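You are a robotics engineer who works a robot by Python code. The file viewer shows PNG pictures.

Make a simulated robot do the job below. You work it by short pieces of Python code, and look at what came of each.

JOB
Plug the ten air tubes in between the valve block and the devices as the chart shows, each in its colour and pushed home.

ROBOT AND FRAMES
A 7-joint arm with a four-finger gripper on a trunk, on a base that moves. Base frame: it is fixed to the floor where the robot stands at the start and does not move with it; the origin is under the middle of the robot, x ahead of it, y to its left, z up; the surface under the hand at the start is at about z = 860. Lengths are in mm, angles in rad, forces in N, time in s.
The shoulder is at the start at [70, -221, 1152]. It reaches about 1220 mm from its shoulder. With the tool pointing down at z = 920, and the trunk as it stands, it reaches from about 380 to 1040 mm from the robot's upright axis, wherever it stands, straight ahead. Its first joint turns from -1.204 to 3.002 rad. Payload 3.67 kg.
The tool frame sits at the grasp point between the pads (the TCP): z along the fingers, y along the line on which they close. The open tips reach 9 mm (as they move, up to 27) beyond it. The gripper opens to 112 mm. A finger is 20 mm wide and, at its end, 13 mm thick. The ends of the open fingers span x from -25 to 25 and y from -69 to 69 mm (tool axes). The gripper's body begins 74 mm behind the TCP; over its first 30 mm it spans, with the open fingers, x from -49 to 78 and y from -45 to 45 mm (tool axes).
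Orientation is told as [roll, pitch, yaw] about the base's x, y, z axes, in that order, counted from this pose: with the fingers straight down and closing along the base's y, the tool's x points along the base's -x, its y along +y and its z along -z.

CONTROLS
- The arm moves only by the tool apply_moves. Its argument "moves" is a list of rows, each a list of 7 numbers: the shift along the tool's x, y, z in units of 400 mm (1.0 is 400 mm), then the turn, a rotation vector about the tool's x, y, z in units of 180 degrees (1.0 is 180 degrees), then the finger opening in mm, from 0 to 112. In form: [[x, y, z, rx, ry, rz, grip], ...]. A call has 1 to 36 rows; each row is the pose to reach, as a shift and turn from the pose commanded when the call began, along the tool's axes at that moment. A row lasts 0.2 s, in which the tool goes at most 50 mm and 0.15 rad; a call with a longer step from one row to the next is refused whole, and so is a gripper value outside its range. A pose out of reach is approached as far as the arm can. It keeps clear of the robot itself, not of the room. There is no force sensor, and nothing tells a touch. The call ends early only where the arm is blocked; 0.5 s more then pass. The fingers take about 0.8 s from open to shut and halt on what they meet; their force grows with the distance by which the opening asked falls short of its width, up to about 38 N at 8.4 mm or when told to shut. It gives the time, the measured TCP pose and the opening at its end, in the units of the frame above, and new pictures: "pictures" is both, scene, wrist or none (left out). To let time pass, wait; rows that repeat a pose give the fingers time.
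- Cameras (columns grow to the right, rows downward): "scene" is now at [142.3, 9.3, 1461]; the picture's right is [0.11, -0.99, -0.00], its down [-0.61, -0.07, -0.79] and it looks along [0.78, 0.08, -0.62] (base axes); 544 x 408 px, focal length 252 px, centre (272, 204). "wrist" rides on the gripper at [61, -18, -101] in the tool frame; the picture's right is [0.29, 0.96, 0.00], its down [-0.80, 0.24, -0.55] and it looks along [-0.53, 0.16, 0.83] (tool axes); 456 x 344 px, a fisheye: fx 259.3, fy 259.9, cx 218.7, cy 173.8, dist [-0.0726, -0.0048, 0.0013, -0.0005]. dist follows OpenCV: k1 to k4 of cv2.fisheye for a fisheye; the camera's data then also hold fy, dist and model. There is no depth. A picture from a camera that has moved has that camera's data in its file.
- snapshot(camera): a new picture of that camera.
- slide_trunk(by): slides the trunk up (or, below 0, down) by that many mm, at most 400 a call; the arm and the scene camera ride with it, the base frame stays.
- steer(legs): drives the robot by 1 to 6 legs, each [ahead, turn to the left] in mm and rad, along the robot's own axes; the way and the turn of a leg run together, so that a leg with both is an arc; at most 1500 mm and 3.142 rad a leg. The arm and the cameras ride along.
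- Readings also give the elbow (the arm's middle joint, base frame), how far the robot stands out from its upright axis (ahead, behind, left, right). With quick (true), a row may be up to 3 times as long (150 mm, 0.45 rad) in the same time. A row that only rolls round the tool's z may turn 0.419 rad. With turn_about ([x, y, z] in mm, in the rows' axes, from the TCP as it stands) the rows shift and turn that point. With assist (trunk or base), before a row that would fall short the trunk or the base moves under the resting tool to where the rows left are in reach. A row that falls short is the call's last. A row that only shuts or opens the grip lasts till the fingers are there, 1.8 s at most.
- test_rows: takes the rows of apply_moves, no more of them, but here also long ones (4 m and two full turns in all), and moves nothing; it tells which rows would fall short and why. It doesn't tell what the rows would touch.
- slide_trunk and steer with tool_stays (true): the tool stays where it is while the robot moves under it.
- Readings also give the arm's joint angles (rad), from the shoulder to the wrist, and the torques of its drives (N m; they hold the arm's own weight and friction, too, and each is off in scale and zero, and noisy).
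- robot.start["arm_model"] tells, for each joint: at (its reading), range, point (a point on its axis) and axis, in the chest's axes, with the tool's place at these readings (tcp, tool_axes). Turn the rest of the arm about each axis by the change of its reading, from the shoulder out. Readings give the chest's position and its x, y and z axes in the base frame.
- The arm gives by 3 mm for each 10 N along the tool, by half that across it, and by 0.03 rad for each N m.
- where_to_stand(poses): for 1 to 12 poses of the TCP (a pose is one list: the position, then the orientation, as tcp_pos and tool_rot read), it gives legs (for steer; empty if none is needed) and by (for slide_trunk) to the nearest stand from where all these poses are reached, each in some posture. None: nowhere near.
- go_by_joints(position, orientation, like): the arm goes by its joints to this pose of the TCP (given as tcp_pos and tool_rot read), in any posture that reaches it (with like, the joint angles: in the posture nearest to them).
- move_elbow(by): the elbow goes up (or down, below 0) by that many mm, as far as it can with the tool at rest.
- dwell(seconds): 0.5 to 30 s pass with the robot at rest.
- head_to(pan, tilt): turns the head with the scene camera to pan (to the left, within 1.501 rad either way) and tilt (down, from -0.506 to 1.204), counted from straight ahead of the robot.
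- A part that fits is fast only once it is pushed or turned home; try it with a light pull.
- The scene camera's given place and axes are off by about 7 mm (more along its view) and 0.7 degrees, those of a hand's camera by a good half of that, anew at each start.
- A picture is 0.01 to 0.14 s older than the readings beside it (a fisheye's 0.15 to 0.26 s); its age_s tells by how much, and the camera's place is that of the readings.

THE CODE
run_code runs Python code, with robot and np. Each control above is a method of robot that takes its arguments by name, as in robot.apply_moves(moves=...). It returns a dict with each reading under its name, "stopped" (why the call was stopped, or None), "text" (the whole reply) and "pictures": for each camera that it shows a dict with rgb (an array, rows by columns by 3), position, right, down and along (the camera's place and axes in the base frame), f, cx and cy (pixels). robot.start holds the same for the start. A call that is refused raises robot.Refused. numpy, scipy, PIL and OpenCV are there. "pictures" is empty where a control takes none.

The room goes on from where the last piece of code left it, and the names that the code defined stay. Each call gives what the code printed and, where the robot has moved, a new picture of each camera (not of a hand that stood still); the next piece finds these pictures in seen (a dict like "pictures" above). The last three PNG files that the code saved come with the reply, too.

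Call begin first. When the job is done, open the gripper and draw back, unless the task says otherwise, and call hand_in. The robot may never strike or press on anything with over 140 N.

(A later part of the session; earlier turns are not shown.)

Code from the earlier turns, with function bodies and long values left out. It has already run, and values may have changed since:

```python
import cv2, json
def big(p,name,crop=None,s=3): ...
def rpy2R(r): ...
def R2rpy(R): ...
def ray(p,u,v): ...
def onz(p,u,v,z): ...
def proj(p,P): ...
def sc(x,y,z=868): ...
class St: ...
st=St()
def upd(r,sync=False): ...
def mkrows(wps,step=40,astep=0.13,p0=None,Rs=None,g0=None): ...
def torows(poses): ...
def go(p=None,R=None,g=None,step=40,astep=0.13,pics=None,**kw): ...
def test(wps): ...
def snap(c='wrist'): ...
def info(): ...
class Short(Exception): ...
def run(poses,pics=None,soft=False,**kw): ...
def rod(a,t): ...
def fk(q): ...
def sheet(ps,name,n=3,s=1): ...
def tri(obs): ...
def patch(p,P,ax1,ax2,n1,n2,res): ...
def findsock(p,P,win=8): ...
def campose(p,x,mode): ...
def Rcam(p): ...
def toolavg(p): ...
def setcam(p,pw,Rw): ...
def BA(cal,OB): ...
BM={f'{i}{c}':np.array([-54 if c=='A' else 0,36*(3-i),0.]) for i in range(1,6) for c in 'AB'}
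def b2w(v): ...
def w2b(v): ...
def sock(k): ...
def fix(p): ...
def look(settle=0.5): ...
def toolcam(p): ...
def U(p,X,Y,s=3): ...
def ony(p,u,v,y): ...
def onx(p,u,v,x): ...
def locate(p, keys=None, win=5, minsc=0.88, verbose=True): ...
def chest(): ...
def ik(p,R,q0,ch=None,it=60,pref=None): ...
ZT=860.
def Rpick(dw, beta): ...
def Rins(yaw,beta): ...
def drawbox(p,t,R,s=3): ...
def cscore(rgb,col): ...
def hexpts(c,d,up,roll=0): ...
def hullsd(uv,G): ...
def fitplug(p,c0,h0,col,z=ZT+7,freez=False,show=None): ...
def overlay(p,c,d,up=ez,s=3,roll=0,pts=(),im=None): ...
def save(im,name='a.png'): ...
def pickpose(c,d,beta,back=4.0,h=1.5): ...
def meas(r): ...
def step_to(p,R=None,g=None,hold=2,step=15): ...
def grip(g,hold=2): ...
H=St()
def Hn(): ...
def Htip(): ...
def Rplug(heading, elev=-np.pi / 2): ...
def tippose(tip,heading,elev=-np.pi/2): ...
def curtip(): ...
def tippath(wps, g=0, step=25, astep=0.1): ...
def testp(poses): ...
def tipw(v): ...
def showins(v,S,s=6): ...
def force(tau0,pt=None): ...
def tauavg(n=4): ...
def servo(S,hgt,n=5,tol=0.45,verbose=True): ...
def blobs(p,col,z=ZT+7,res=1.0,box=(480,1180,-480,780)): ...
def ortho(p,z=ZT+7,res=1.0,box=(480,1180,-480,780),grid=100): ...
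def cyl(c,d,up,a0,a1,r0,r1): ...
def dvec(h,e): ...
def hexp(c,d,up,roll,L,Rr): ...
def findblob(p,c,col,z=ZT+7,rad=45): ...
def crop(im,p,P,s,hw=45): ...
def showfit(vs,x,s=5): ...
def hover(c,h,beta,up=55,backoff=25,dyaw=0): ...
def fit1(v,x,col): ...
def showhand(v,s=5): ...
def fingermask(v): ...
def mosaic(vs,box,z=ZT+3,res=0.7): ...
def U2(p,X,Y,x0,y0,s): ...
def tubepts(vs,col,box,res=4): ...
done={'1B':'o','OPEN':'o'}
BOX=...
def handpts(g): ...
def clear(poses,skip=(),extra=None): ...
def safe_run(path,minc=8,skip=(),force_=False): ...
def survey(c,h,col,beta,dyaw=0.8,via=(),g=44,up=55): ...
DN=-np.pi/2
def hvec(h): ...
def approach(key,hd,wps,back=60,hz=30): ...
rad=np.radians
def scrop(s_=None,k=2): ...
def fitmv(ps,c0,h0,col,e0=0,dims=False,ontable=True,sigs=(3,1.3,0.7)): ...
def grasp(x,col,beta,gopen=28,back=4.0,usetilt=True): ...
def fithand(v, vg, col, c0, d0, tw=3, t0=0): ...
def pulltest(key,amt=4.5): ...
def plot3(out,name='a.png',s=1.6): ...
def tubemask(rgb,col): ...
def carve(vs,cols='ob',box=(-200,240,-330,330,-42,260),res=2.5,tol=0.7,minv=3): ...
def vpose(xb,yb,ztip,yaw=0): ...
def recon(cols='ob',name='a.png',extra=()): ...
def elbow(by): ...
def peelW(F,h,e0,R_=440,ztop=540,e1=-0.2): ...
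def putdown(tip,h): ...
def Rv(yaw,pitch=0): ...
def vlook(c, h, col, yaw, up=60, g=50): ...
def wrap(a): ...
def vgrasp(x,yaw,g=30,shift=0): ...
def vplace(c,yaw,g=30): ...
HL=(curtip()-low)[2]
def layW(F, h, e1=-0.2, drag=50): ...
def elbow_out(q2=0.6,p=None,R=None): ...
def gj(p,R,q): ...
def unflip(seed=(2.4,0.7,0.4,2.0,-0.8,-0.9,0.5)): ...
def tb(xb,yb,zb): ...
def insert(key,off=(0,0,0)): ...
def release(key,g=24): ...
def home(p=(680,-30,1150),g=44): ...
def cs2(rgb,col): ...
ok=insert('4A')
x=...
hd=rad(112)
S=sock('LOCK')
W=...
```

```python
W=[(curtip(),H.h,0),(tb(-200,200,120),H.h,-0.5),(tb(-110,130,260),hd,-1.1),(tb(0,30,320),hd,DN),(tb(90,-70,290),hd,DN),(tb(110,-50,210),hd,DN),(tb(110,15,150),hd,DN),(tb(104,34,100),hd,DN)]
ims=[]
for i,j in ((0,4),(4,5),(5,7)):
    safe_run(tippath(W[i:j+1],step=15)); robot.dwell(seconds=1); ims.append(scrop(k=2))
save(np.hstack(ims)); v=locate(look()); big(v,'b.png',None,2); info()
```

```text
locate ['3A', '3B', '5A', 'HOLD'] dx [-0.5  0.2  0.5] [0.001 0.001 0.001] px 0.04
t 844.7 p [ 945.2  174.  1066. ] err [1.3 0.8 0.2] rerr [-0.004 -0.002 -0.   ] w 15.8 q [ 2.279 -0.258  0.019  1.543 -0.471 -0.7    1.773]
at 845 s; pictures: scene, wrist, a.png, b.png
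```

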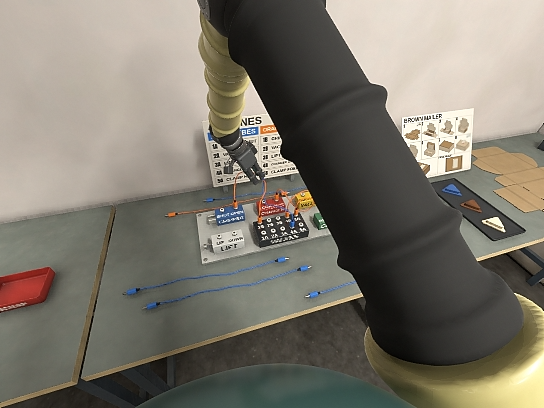

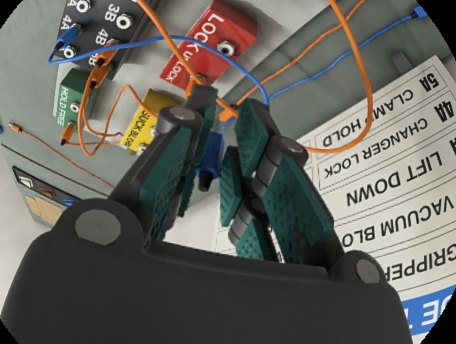

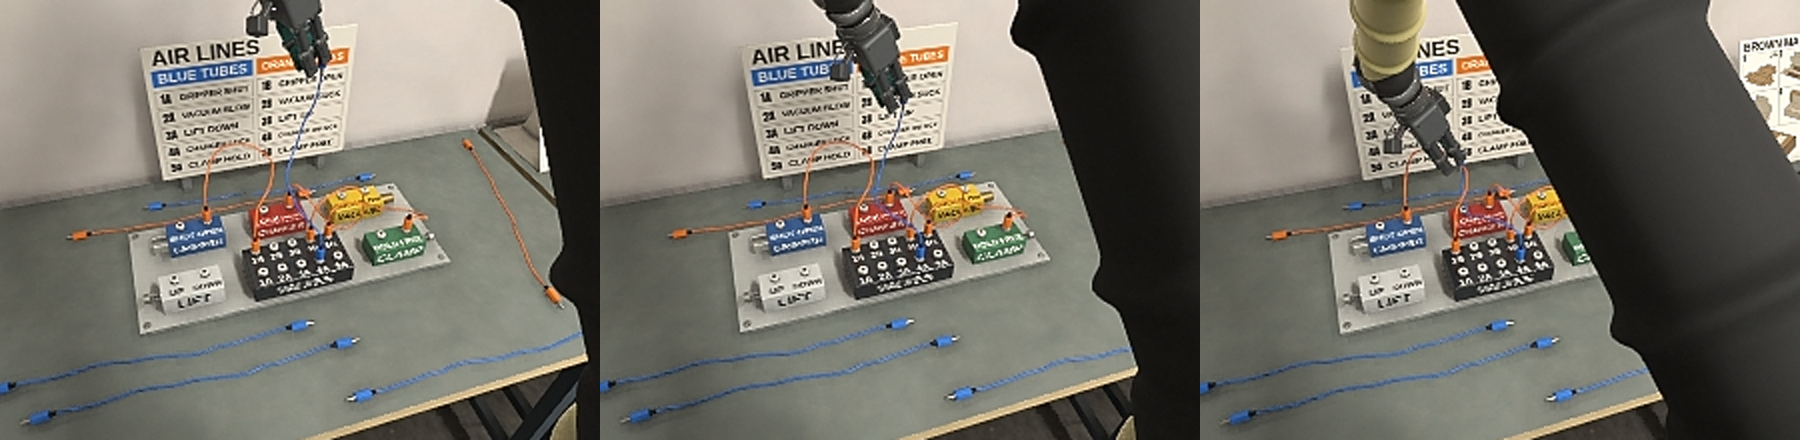

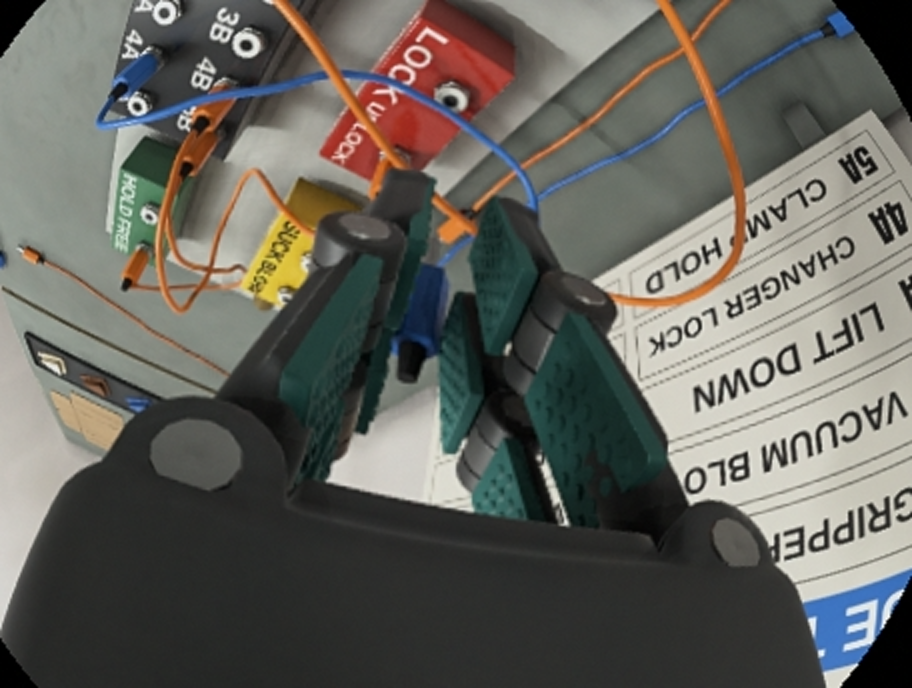

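```python
W=[(curtip(),hd,DN),(tb(105,0,260),hd,DN),(tb(20,-10,290),hd,DN),(tb(15,-10,200),hd,DN),(tb(20,-5,110),hd,DN),(tb(60,5,95),hd,DN),(tb(104,32,90),hd,DN)]
ims=[]
for i,j in ((0,3),(3,4),(4,6)):
    safe_run(tippath(W[i:j+1],step=12)); v=look(1); ims.append(v['rgb'][:250,:400])
big(np.hstack(ims),'b.png',None,1.5); save(scrop(k=3),'a.png')
```

```text
at 859 s; pictures: scene, wrist, b.png, a.png
```

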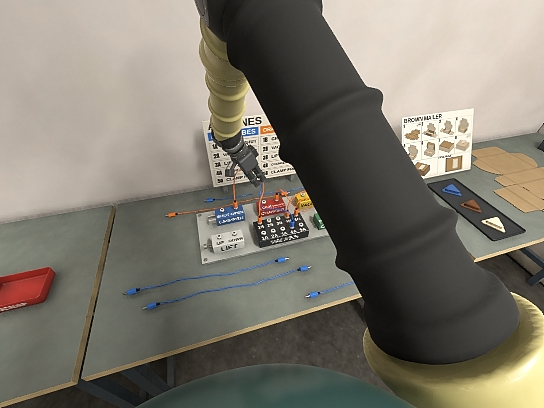

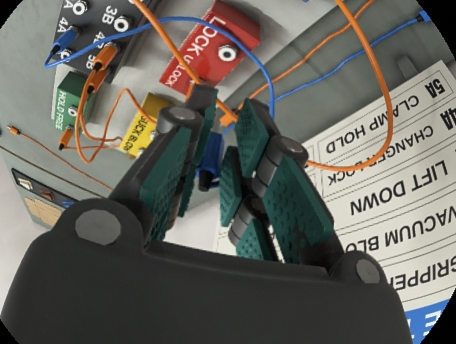

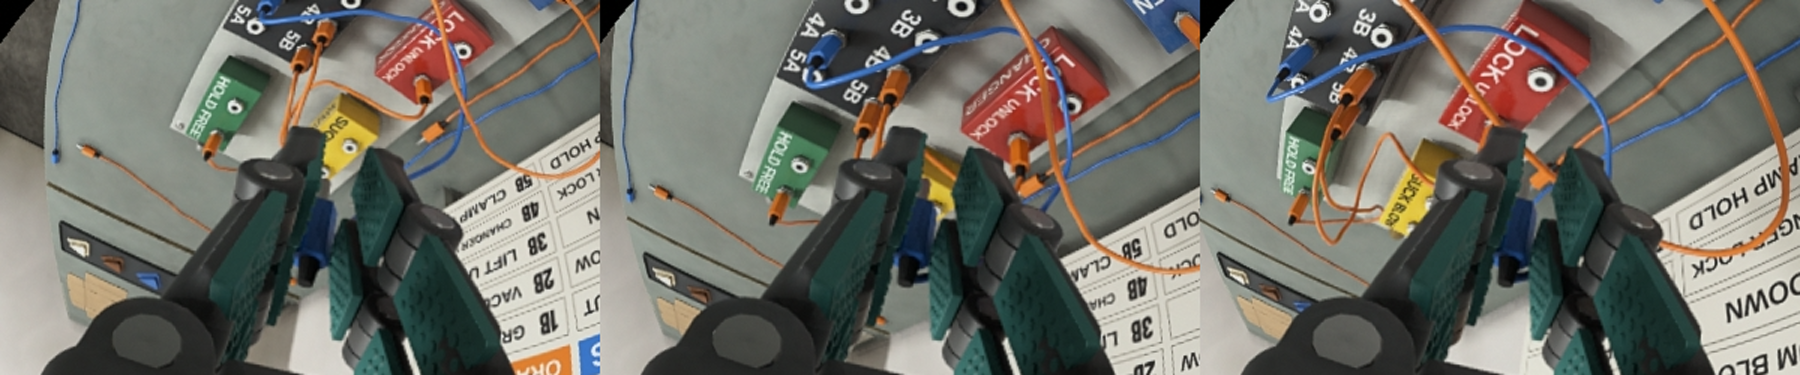

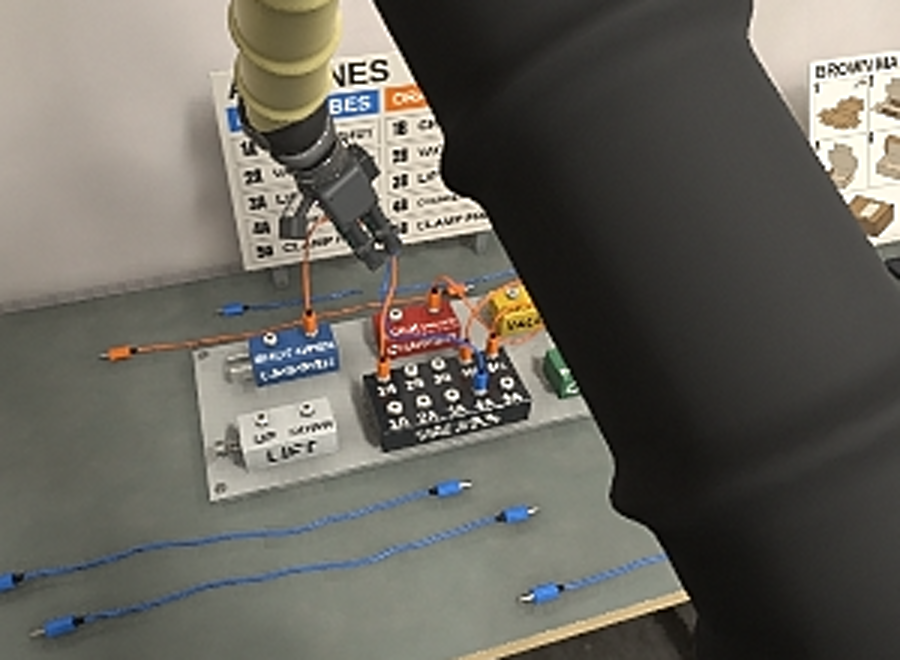

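```python
W=[(curtip(),hd,DN),(tb(104,42,70),hd,DN),(tb(104,38,45),hd,DN),(tb(104,27,14),hd,DN)]
ims=[]
for i,j in ((0,2),(2,3)):
    safe_run(tippath(W[i:j+1],step=10),minc=4,skip=('LOCK',)); v=locate(look(1)); ims.append(v['rgb'][:270])
big(np.hstack(ims),'b.png',None,2); print(tipw(v)-S); save(np.hstack([scrop(k=3)[:640],showins(v,S,4)]),'a.png')
```

```text
locate ['2B', '3A', '3B', '5A'] dx [ 0.5  0.5 -0.3] [0. 0. 0.] px 0.02
locate ['2A', '2B', '3A', '5A'] dx [ 0.4 -0.2 -0. ] [ 0.    -0.     0.001] px 0.02
[ 0.481  0.546 14.999]
at 864 s; pictures: scene, wrist, b.png, a.png
```

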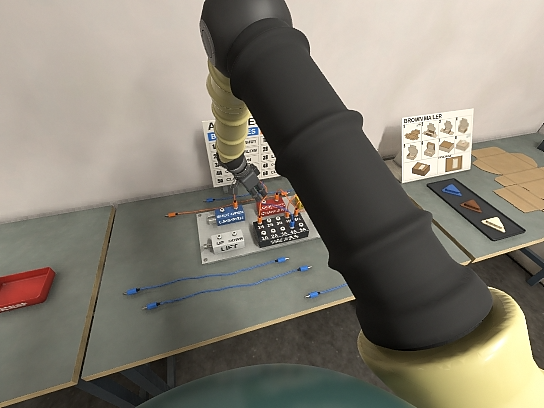

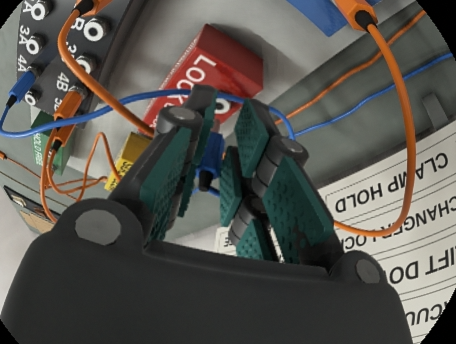

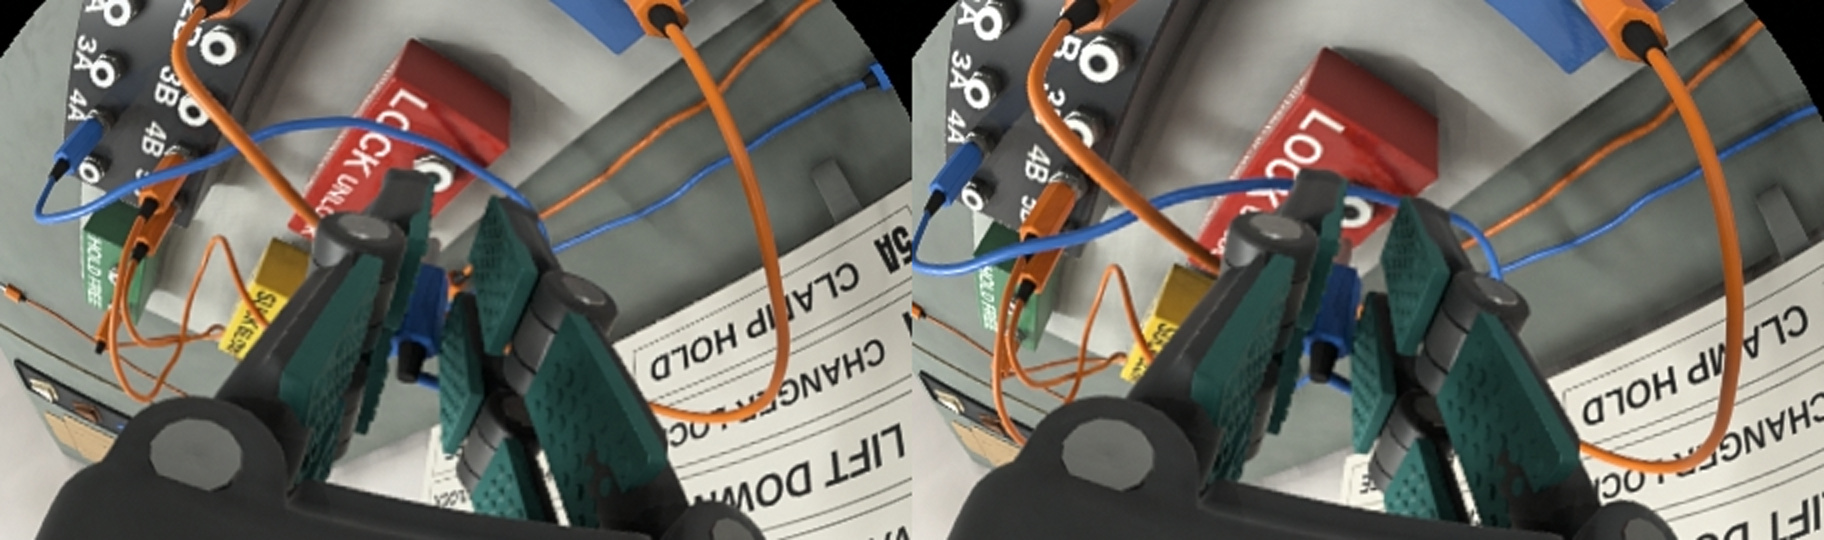

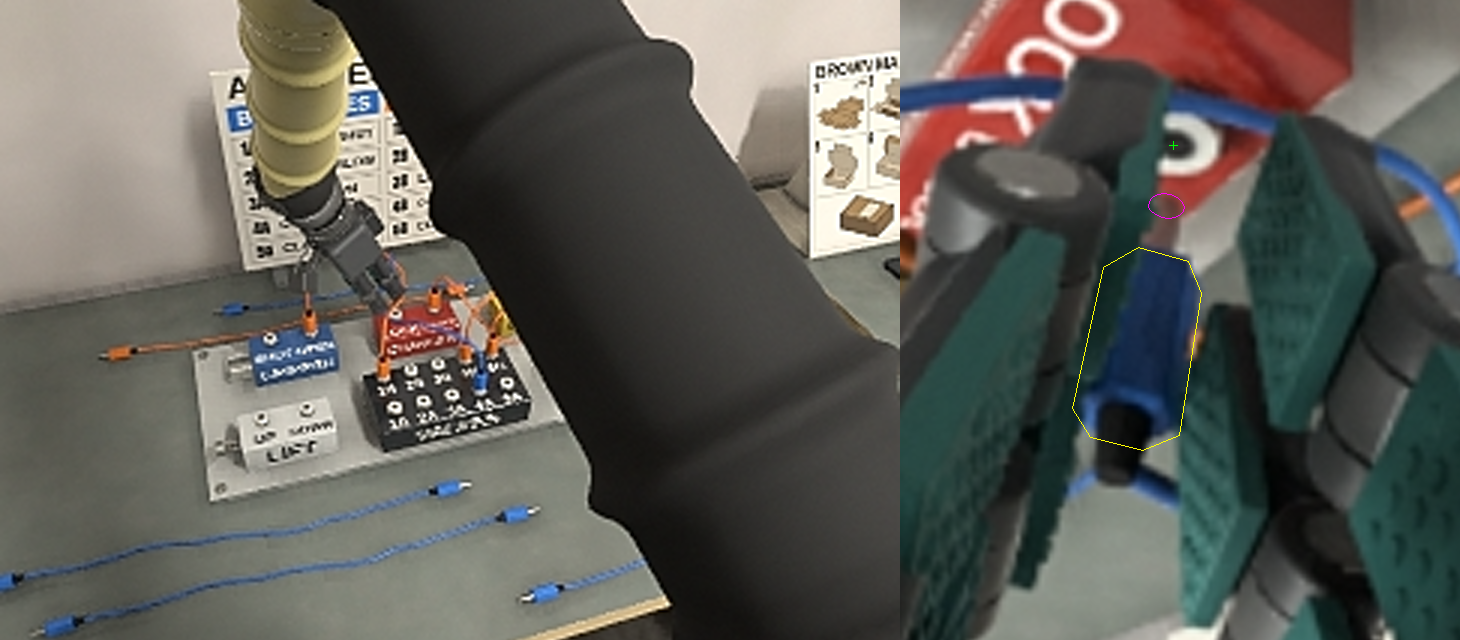

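```python
ok=insert('LOCK')
if ok:
    hv=release('LOCK'); v=look(); big(v,'b.png',None,2)
```

```text
servo 5 [ 0.7  0.1 -0.1]
0.3/0N -2.7/-1N -3.9/2N -6.7/1N -8.8/4N -10.4/10N -13.8/10N -15.1/13N -15.1/18N | tip [  0.5  -0.6 -15.1] w 15.8 n 5
pull: tip [  0.2   0.  -15. ] F [ 1.3  0.7 -9.5]
OK
at 887 s; pictures: scene, wrist, i.png, b.png
```

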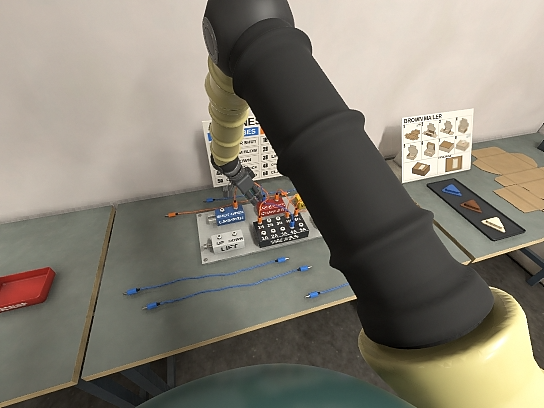

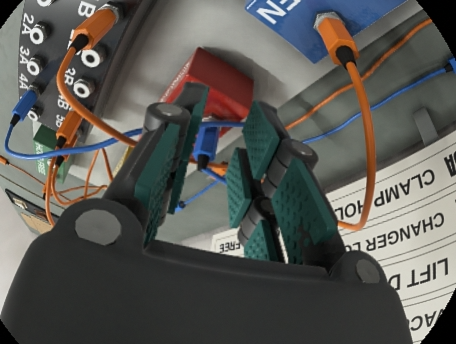

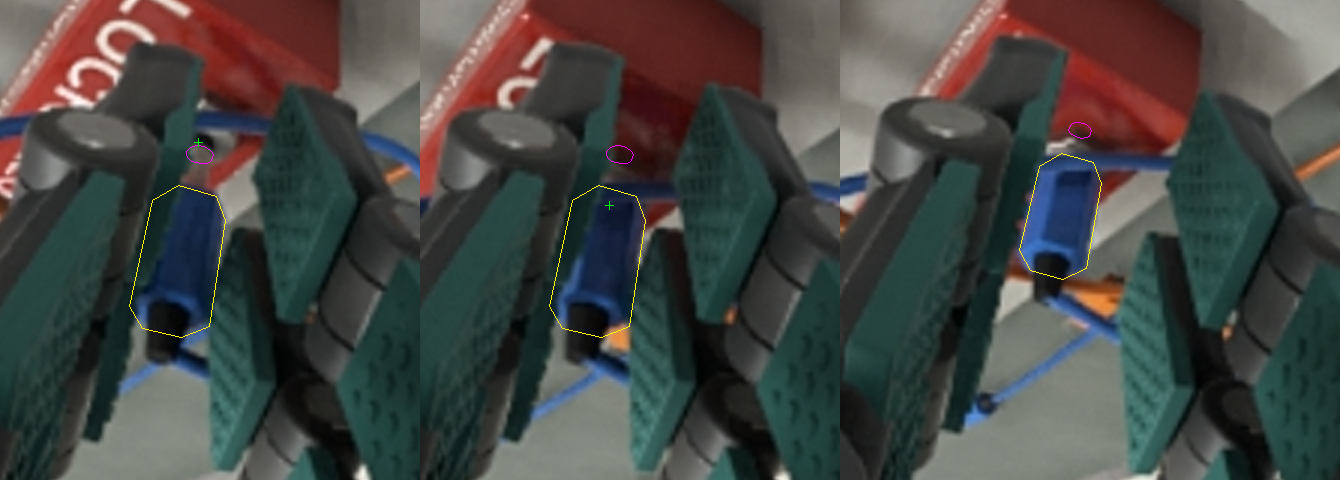

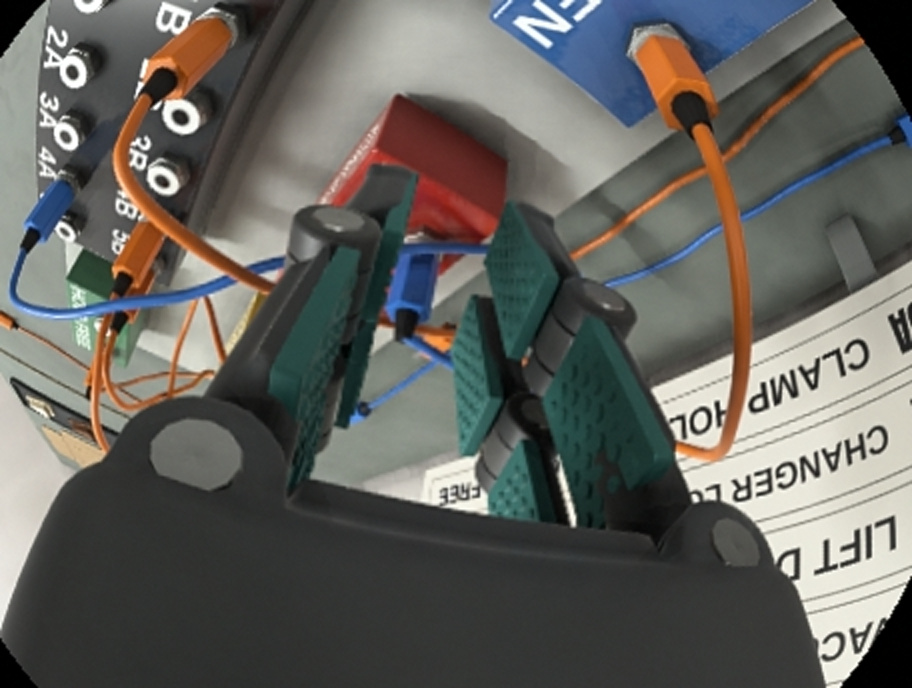

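```python
go(st.cp+hv*15+[0,0,60],step=15); go(st.cp+[0,0,110],step=25); go([800,200,1220],rpy2R([0,-0.2,-0.6])); home((700,0,1180))
vs=recon('ob'); big(np.hstack([v_['rgb'][:260] for v_ in vs[1:3]]),'b.png',None,1.8); home()
```

```text
None [ 678.4  -30.  1150.3] [337.2, -288.1, 1594.1] [ 2.704  0.873  0.291  2.149 -1.124 -1.054  0.724]
at 917 s; pictures: scene, wrist, a.png, b.png
```

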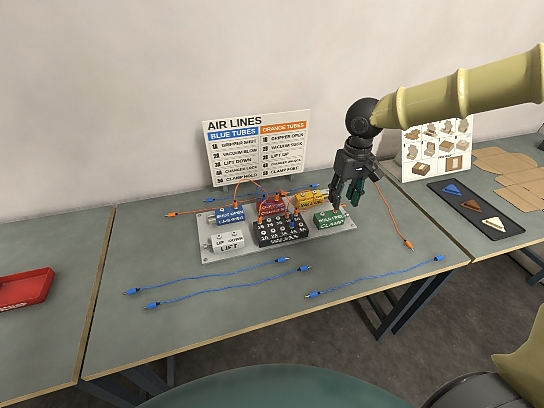

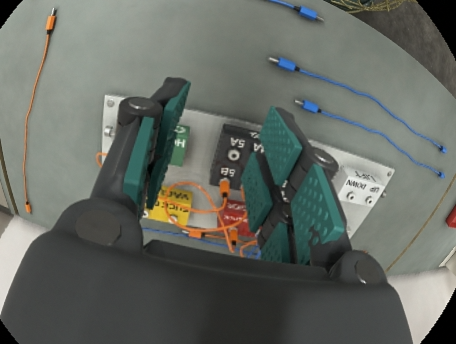

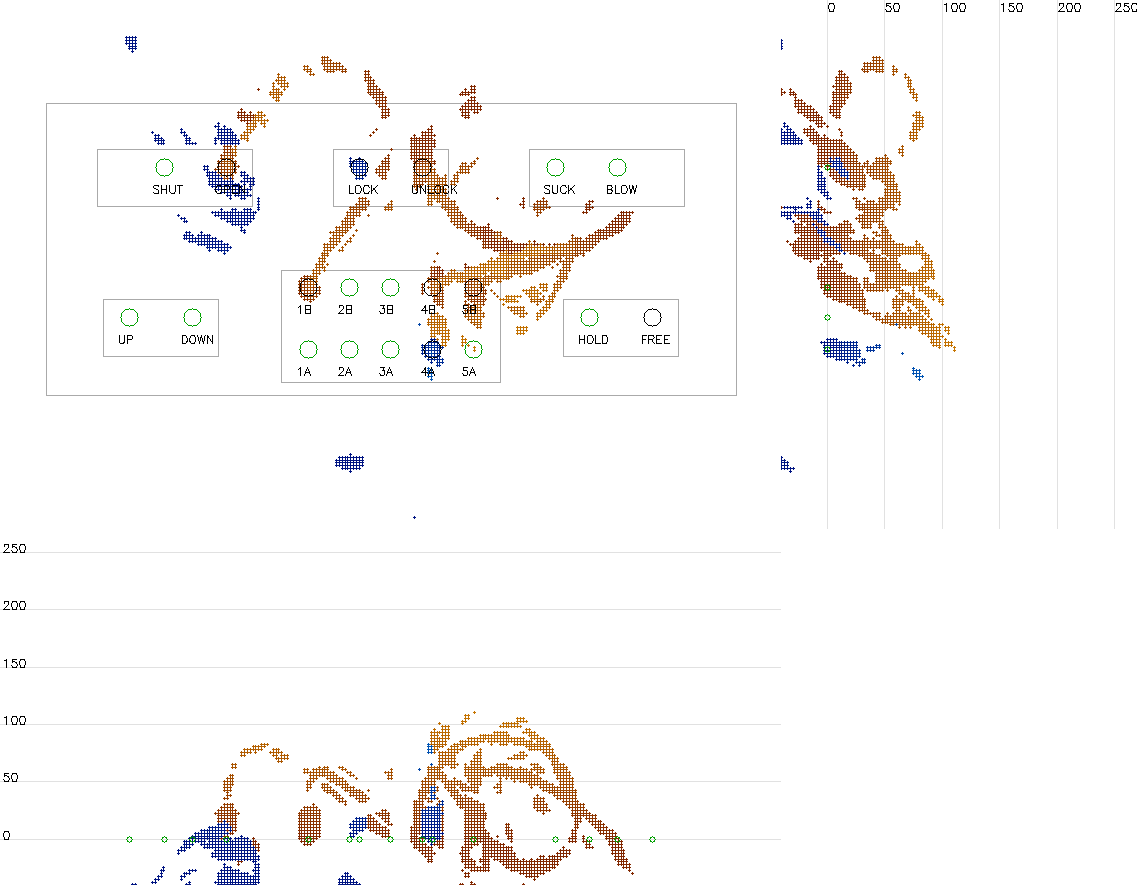

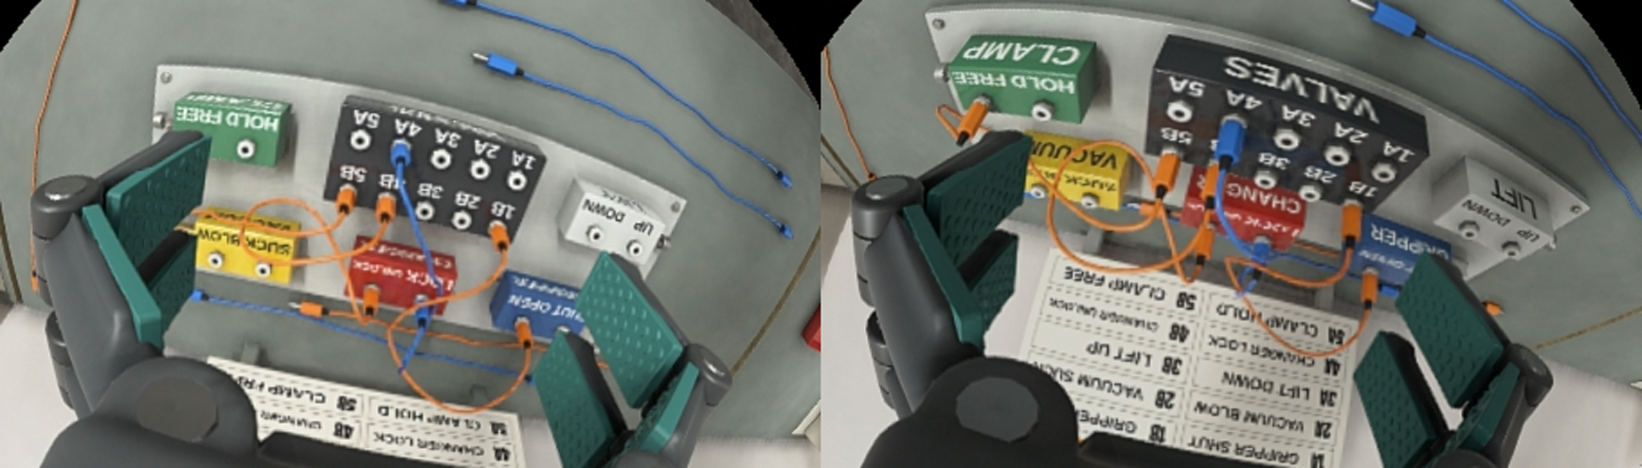

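```python
v=look(); c=onz(v,51,22,ZT+7); print(c)
x=survey(c[:2],rad(192),'o',rad(27),dyaw=0.5,via=[([660,-330,1080],Rv(0,0.3))]); info()
v=grasp(x,'o',rad(27),back=4.5)
```

```text
[ 654.196 -340.161  867.   ]
blob [ 656.555 -344.118  867.   ]
fit [ 657.21  -344.126  866.99     3.145    0.      -0.025] 0.098
grasp clearance {'table': 1.5} every row is in reach
t 925.3 p [ 700.7 -351.5  951.9] err [ 1.6 -1.8  1.1] rerr [-0.004 -0.004 -0.002] w 43.6 q [ 1.831  0.738  0.222  1.063 -0.803 -1.873 -0.188]
clearance {}
fit [ 656.075 -345.011  868.137    3.144    0.001   -0.069] 0.106 off [-0.441 -1.941  2.917]
fit [ 656.777 -344.924  867.138    3.142    0.001   -0.026] 0.078 err [-0.361 -0.8   -0.415] free tilt 0.04 F [-0.1 -0.1  0.4]
in hand [-18.092   0.875  26.889] [ 0.456 -0.002  0.89 ]
width 16.1
at 934 s; pictures: scene, wrist, a.png, g.png
```

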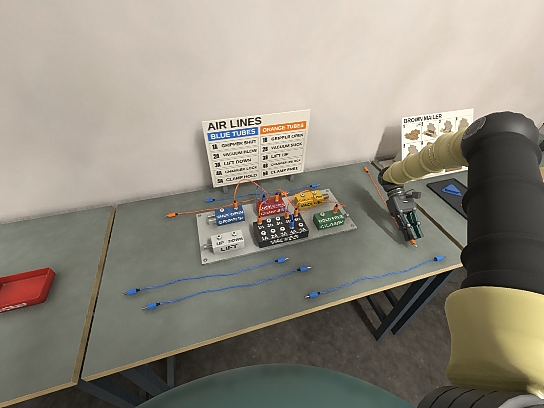

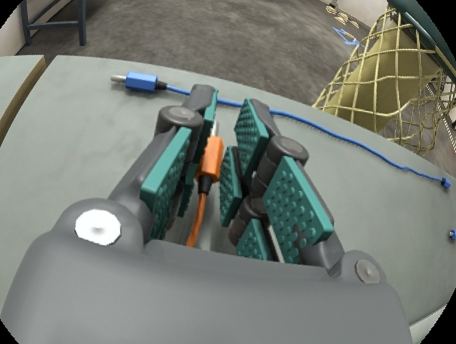

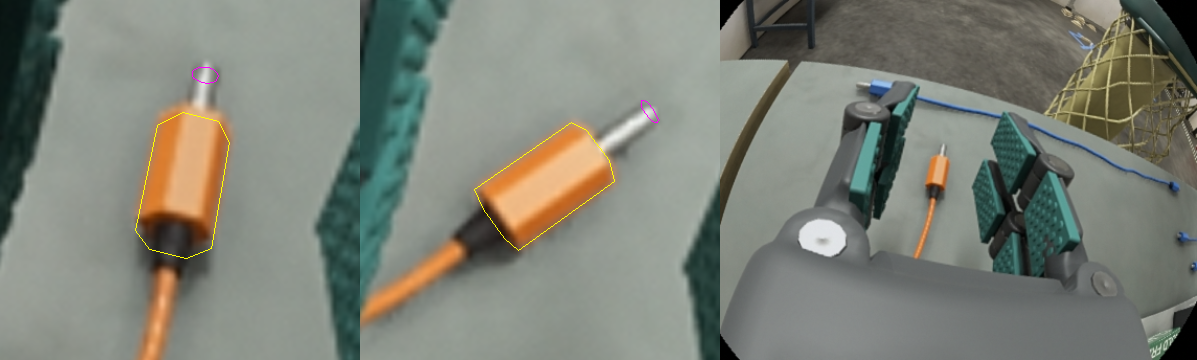

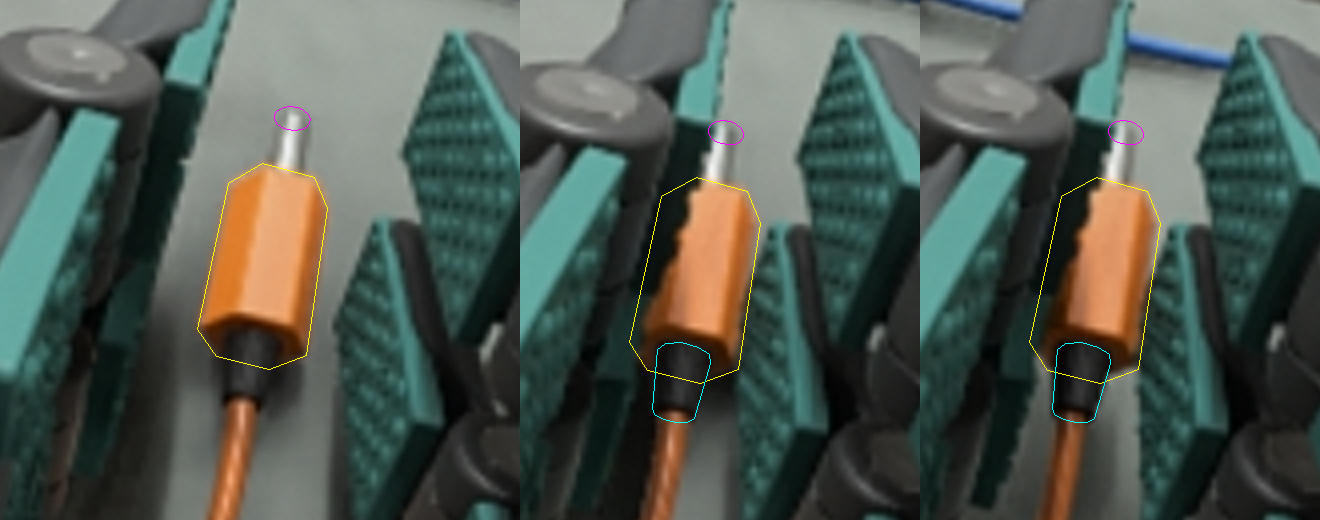

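```python
import inspect
print(st.cp, curtip(), H.__dict__ if hasattr(H,'__dict__') else H)
print(done)
info()
```

```text
[ 670.965 -344.178  920.834] [ 626.22  -344.572  892.572] {'c': array([-18.092,  -0.3  ,  26.889]), 'd': array([0.456, 0.   , 0.89 ]), 'col': 'o', 'roll': 0, 'h': np.float64(3.142035630843073), 'e': np.float64(0.0007272114957895602), 'P0': array([944.337, 165.227, 968.416]), 'z0': np.float64(3.363148182833811), 'tau0': array([ 49.083,   4.7  ,  -4.417, -14.337,  -0.9  ,  -0.277,  -0.003]), 'depth': np.float64(-15.112058407862378), 'hd': np.float64(-2.91469985083053), 'ims': [array([[[127, 121, 114],
        [128, 122, 115],
        [128, 123, 115],
        ...,
        [111, 106, 100],
        [112, 107, 100],
        [112, 107, 101]],

       [[127, 120, 113],
        [127, 121, 114],
        [127, 121, 114],
        ...,
        [110, 106,  99],
        [111, 106, 100],
        [111, 107, 101]],

       [[126, 120, 113],
        [126, 120, 113],
        [126, 120, 113],
        ...,
        [110, 105,  98],
        [110, 105,  99],
        [111, 106, 100]],

       ...,

       [[ 46,  48,  45],
        [ 51,  52,  50],
        [ 57,  59,  56],
        ...,
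        [ 17,  38,  36],
        [ 15,  35,  34],
        [ 13,  34,  32]],

       [[ 48,  50,  47],
        [ 52,  54,  51],
        [ 57,  59,  56],
        ...,
        [ 17,  39,  36],
        [ 14,  35,  33],
        [ 12,  33,  31]],

       [[ 50,  52,  48],
        [ 53,  55,  52],
        [ 56,  58,  55],
        ...,
        [ 18,  40,  37],
        [ 14,  35,  33],
        [ 12,  32,  31]]], shape=(480, 420, 3), dtype=uint8), array([[[149, 145, 138],
        [149, 145, 138],
        [149, 145, 138],
        ...,
        [110, 108, 101],
        [110, 108, 101],
        [110, 108, 101]],

       [[149, 146, 139],
        [149, 146, 139],
        [149, 146, 139],
        ...,
        [110, 107, 101],
        [110, 107, 101],
        [110, 107, 101]],

       [[149, 146, 139],
        [149, 146, 139],
        [149, 146, 138],
        ...,
        [110, 107, 101],
        [110, 107, 101],
        [110, 106, 101]],

       ...,

       [[ 42,  43,  41],
        [ 47,  47,  45],
        [ 52,  53,  51],
        ...,
        [ 19,  41,  37],
        [ 17,  38,  34],
        [ 16,  37,  32]],

       [[ 44,  45,  43],
        [ 47,  48,  46],
        [ 51,  52,  50],
        ...,
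        [ 19,  41,  37],
        [ 17,  38,  34],
        [ 15,  36,  32]],

       [[ 45,  46,  44],
        [ 47,  49,  47],
        [ 50,  51,  50],
        ...,
        [ 19,  41,  37],
        [ 17,  38,  34],
        [ 15,  35,  31]]], shape=(480, 420, 3), dtype=uint8)]}
{'1B': 'o', 'OPEN': 'o', '4B': 'o', 'UNLOCK': 'o', '5B': 'o', 'FREE': 'o', '4A': 'b', 'LOCK': 'b'}
t 934.5 p [ 670.7 -344.6  921.9] err [-0.3 -0.4  1.1] rerr [-0.001 -0.003 -0.004] w 16.1 q [ 1.829  0.752  0.192  1.136 -0.784 -1.801 -0.157]
at 934 s; pictures: none, as the robot has not moved
```

```python
s_=snap('scene')
save(cv2.resize(s_['rgb'],None,fx=2,fy=2,interpolation=cv2.INTER_CUBIC),'a.png')
save(ortho(s_,res=1.2),'b.png')
```

```text
at 934 s; pictures: a.png, b.png
```

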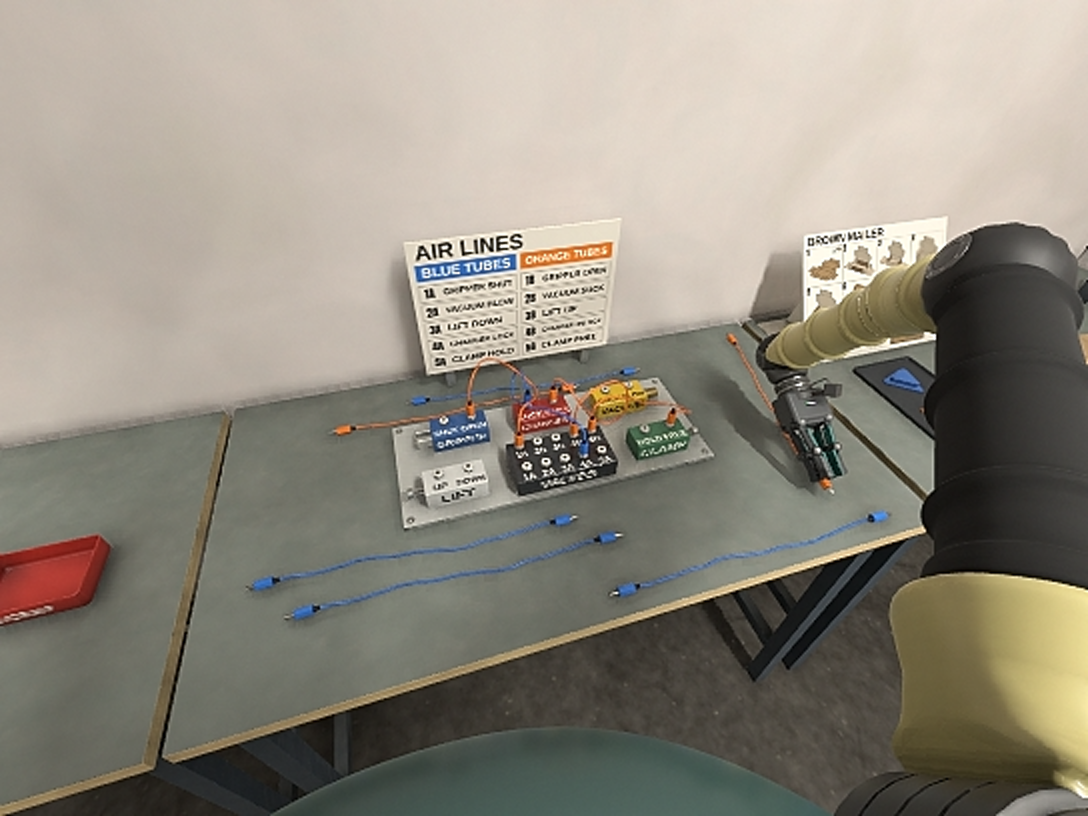

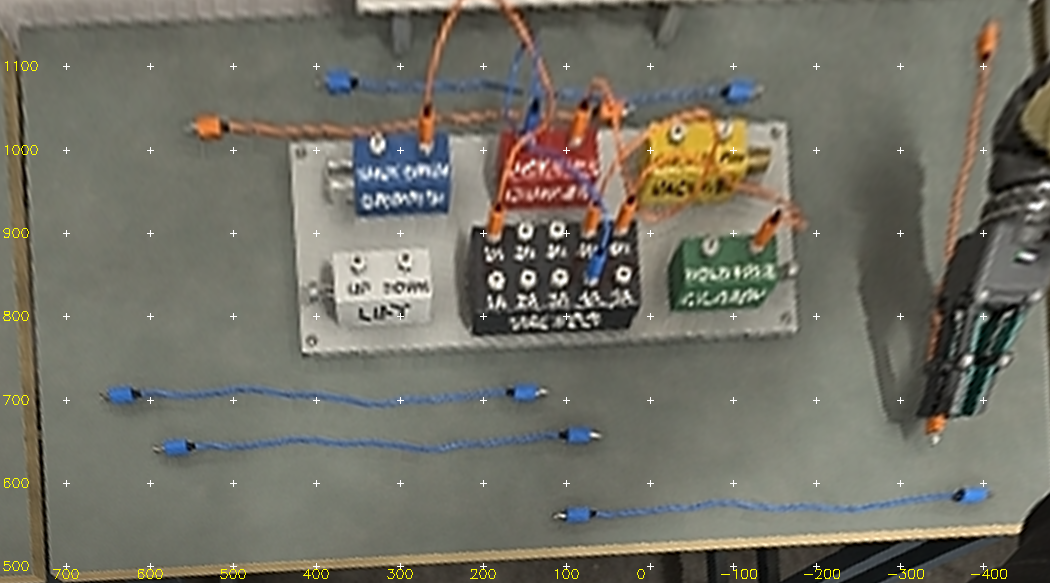

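```python
print(HL, DN, BOX)
for k in BM: print(k, sock(k).round(0))
```

```text
443.55234108906745 -1.5707963267948966 {'plate': (-94, 160, -300, 300, -60, -46), 'valves': (-83, 15, -95, 95, -60, -10), 'lift': (-60, -10, 150, 250, -60, -10), 'clamp': (-60, -10, -250, -150, -60, -10), 'gripper': (70, 120, 120, 255, -60, -10), 'changer': (70, 120, -50, 50, -60, -10), 'vacuum': (70, 120, -255, -120, -60, -10), 'chart': (252, 275, -205, 222, -60, 298), 'feet': (222, 300, -170, 185, -60, -35), 'wall': (330, 500, -2000, 2000, -60, 2000)}
1A [794. 176. 918.]
1B [848. 179. 918.]
2A [796. 140. 918.]
2B [850. 143. 918.]
3A [798. 104. 918.]
3B [852. 107. 918.]
4A [800.  68. 918.]
4B [854.  71. 918.]
5A [802.  32. 918.]
5B [856.  35. 918.]
UNLOCK [958.  86. 918.]
LOCK [955. 140. 918.]
OPEN [948. 256. 918.]
SHUT [946. 310. 918.]
DOWN [817. 279. 918.]
UP [814. 333. 918.]
BLOW [967. -84. 918.]
SUCK [964. -30. 918.]
HOLD [836. -67. 918.]
FREE [ 838. -121.  918.]
at 934 s; pictures: none, as the robot has not moved
```

```python
h=H.h
W=[(curtip(),h,0),((615,-340,1000),h,-0.05),((640,-335,1150),h,-0.15),((660,-325,1280),h,-0.2),((650,-300,1370),rad(160),-0.2)]
path=tippath(W)
print(testp(path),clear(path))
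safe_run(path)
robot.dwell(seconds=1.5)
s_=snap('scene'); info()
save(cv2.resize(s_['rgb'],None,fx=2,fy=2,interpolation=cv2.INTER_CUBIC),'a.png')
```

```text
would fall short: row 22 (row 22: joint 6 at its end (1 is at the shoulder); short by 23.0 mm and 0.087 rad; the last pose is in reach with the trunk moved by 50.0 mm; with assist the robot looks for a place from which the rows are in reach) {}
CHECK would fall short: row 22 (row 22: joint 6 at its end (1 is at the shoulder); short by 23.0 mm and 0.087 rad; the last pose is in reach with the trunk moved by 50.0 mm; with assist the robot looks for a place from which the rows are in reach) {}
Traceback (most recent call last):
  File "code106", line 5, in <module>
    safe_run(path)
    ~~~~~~~~^^^^^^
  File "code37", line 34, in safe_run
    if not force_: raise Short('not run')
                   ^^^^^^^^^^^^^^^^^^^^^^
Short: not run
at 934 s; pictures: scene, wrist
```

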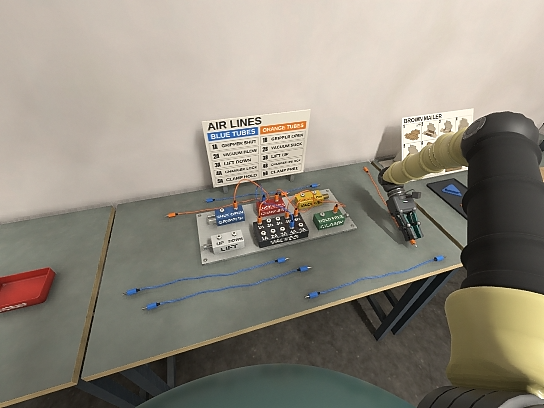

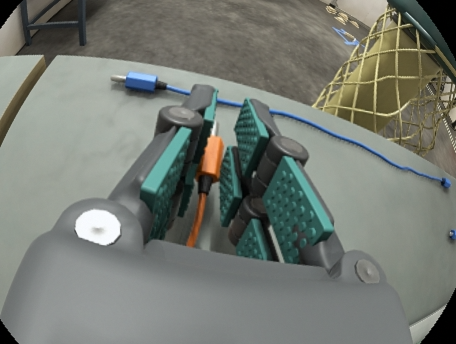

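```python
h=H.h
for h1,h2,e1 in ((150,120,-0.3),(140,100,-0.2),(150,120,-0.6),(160,140,-0.8)):
    W=[(curtip(),h,0),((620,-340,980),rad((180+h1)/2),-0.05),((660,-325,1130),rad(h1),e1*.7),((690,-290,1260),rad(h2),e1),((690,-260,1370),rad(h2),e1)]
    path=tippath(W)
    print(h1,h2,e1,len(path),testp(path),clear(path))
```

```text
150 120 -0.3 22 every row is in reach {}
140 100 -0.2 24 every row is in reach {}
150 120 -0.6 22 every row is in reach {}
160 140 -0.8 22 every row is in reach {}
at 934 s; pictures: scene, wrist
```

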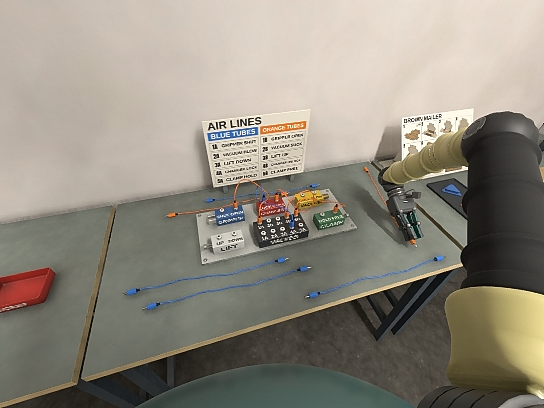

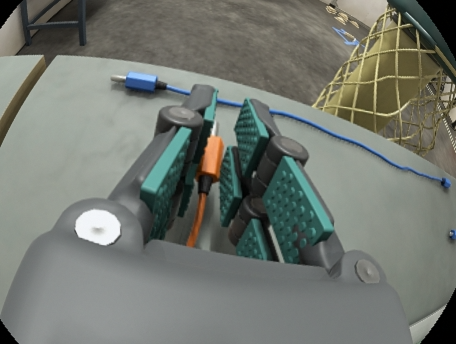

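```python
h1,h2,e1=150,120,-0.25
W=[(curtip(),H.h,0),((620,-340,980),rad((180+h1)/2),-0.05),((650,-325,1130),rad(h1),e1*.7),((660,-280,1260),rad(h2),e1),((650,-240,1365),rad(h2),e1)]
safe_run(tippath(W))
robot.dwell(seconds=2)
s_=snap('scene'); info()
save(cv2.resize(s_['rgb'],None,fx=2,fy=2,interpolation=cv2.INTER_CUBIC),'a.png')
```

```text
t 939.9 p [ 670.2 -273.3 1404.2] err [ 1.8 -2.   0.7] rerr [ 0.001 -0.004 -0.005] w 16.1 q [ 2.852  0.777 -0.175  1.354 -0.082 -1.934  0.817]
at 942 s; pictures: scene, wrist, a.png
```

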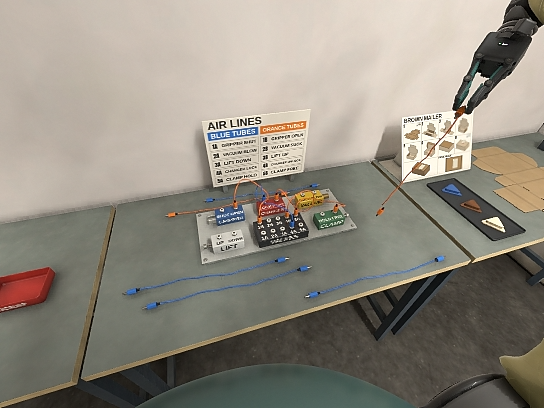

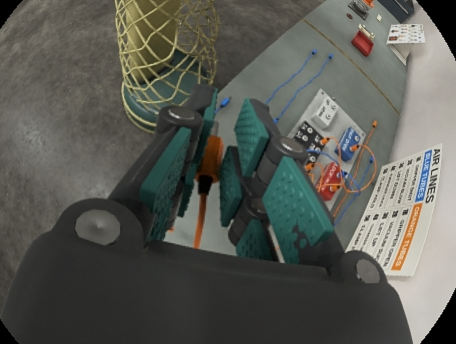

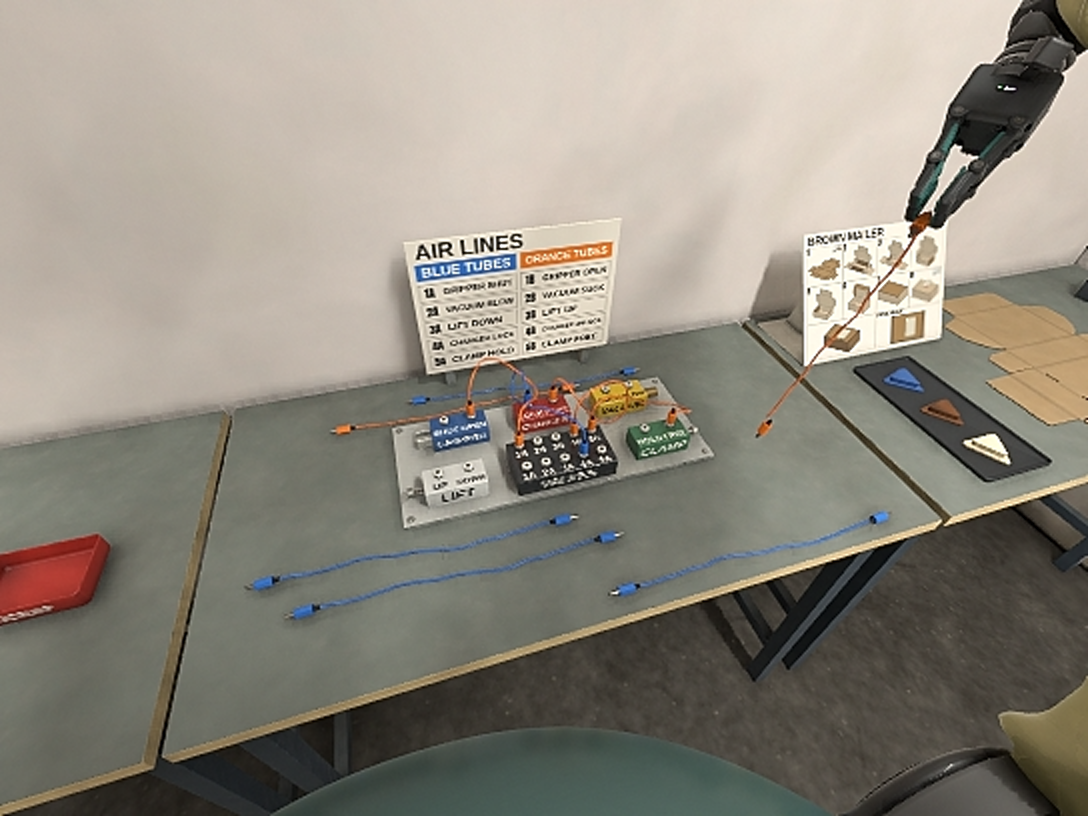

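```python
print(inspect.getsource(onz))
for z in (880,900,920,940): print(z, onz(s_,(378.5,218),z).round(0))
print(curtip())
```

```text
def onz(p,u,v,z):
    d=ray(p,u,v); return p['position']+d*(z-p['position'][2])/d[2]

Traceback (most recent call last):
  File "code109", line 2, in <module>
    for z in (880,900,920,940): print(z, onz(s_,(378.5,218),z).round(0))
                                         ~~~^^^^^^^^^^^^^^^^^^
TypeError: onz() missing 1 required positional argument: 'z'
at 942 s; pictures: none, as the robot has not moved
```

```python
for z in (880,900,920,940): print(z, onz(s_,378.5,218,z).round(0))
print(curtip())
```

```text
880 [ 797. -274.  880.]
900 [ 781. -259.  900.]
920 [ 765. -243.  920.]
940 [ 749. -227.  940.]
[ 650. -240. 1365.]
at 942 s; pictures: none, as the robot has not moved
```

```python
ims=[]
for i in range(4):
    robot.dwell(seconds=0.5); s_=snap('scene'); ims.append(cv2.resize(s_['rgb'][90:290,330:500],None,fx=2,fy=2,interpolation=cv2.INTER_CUBIC))
save(np.hstack(ims),'a.png')
```

```text
at 948 s; pictures: scene, wrist, a.png
```

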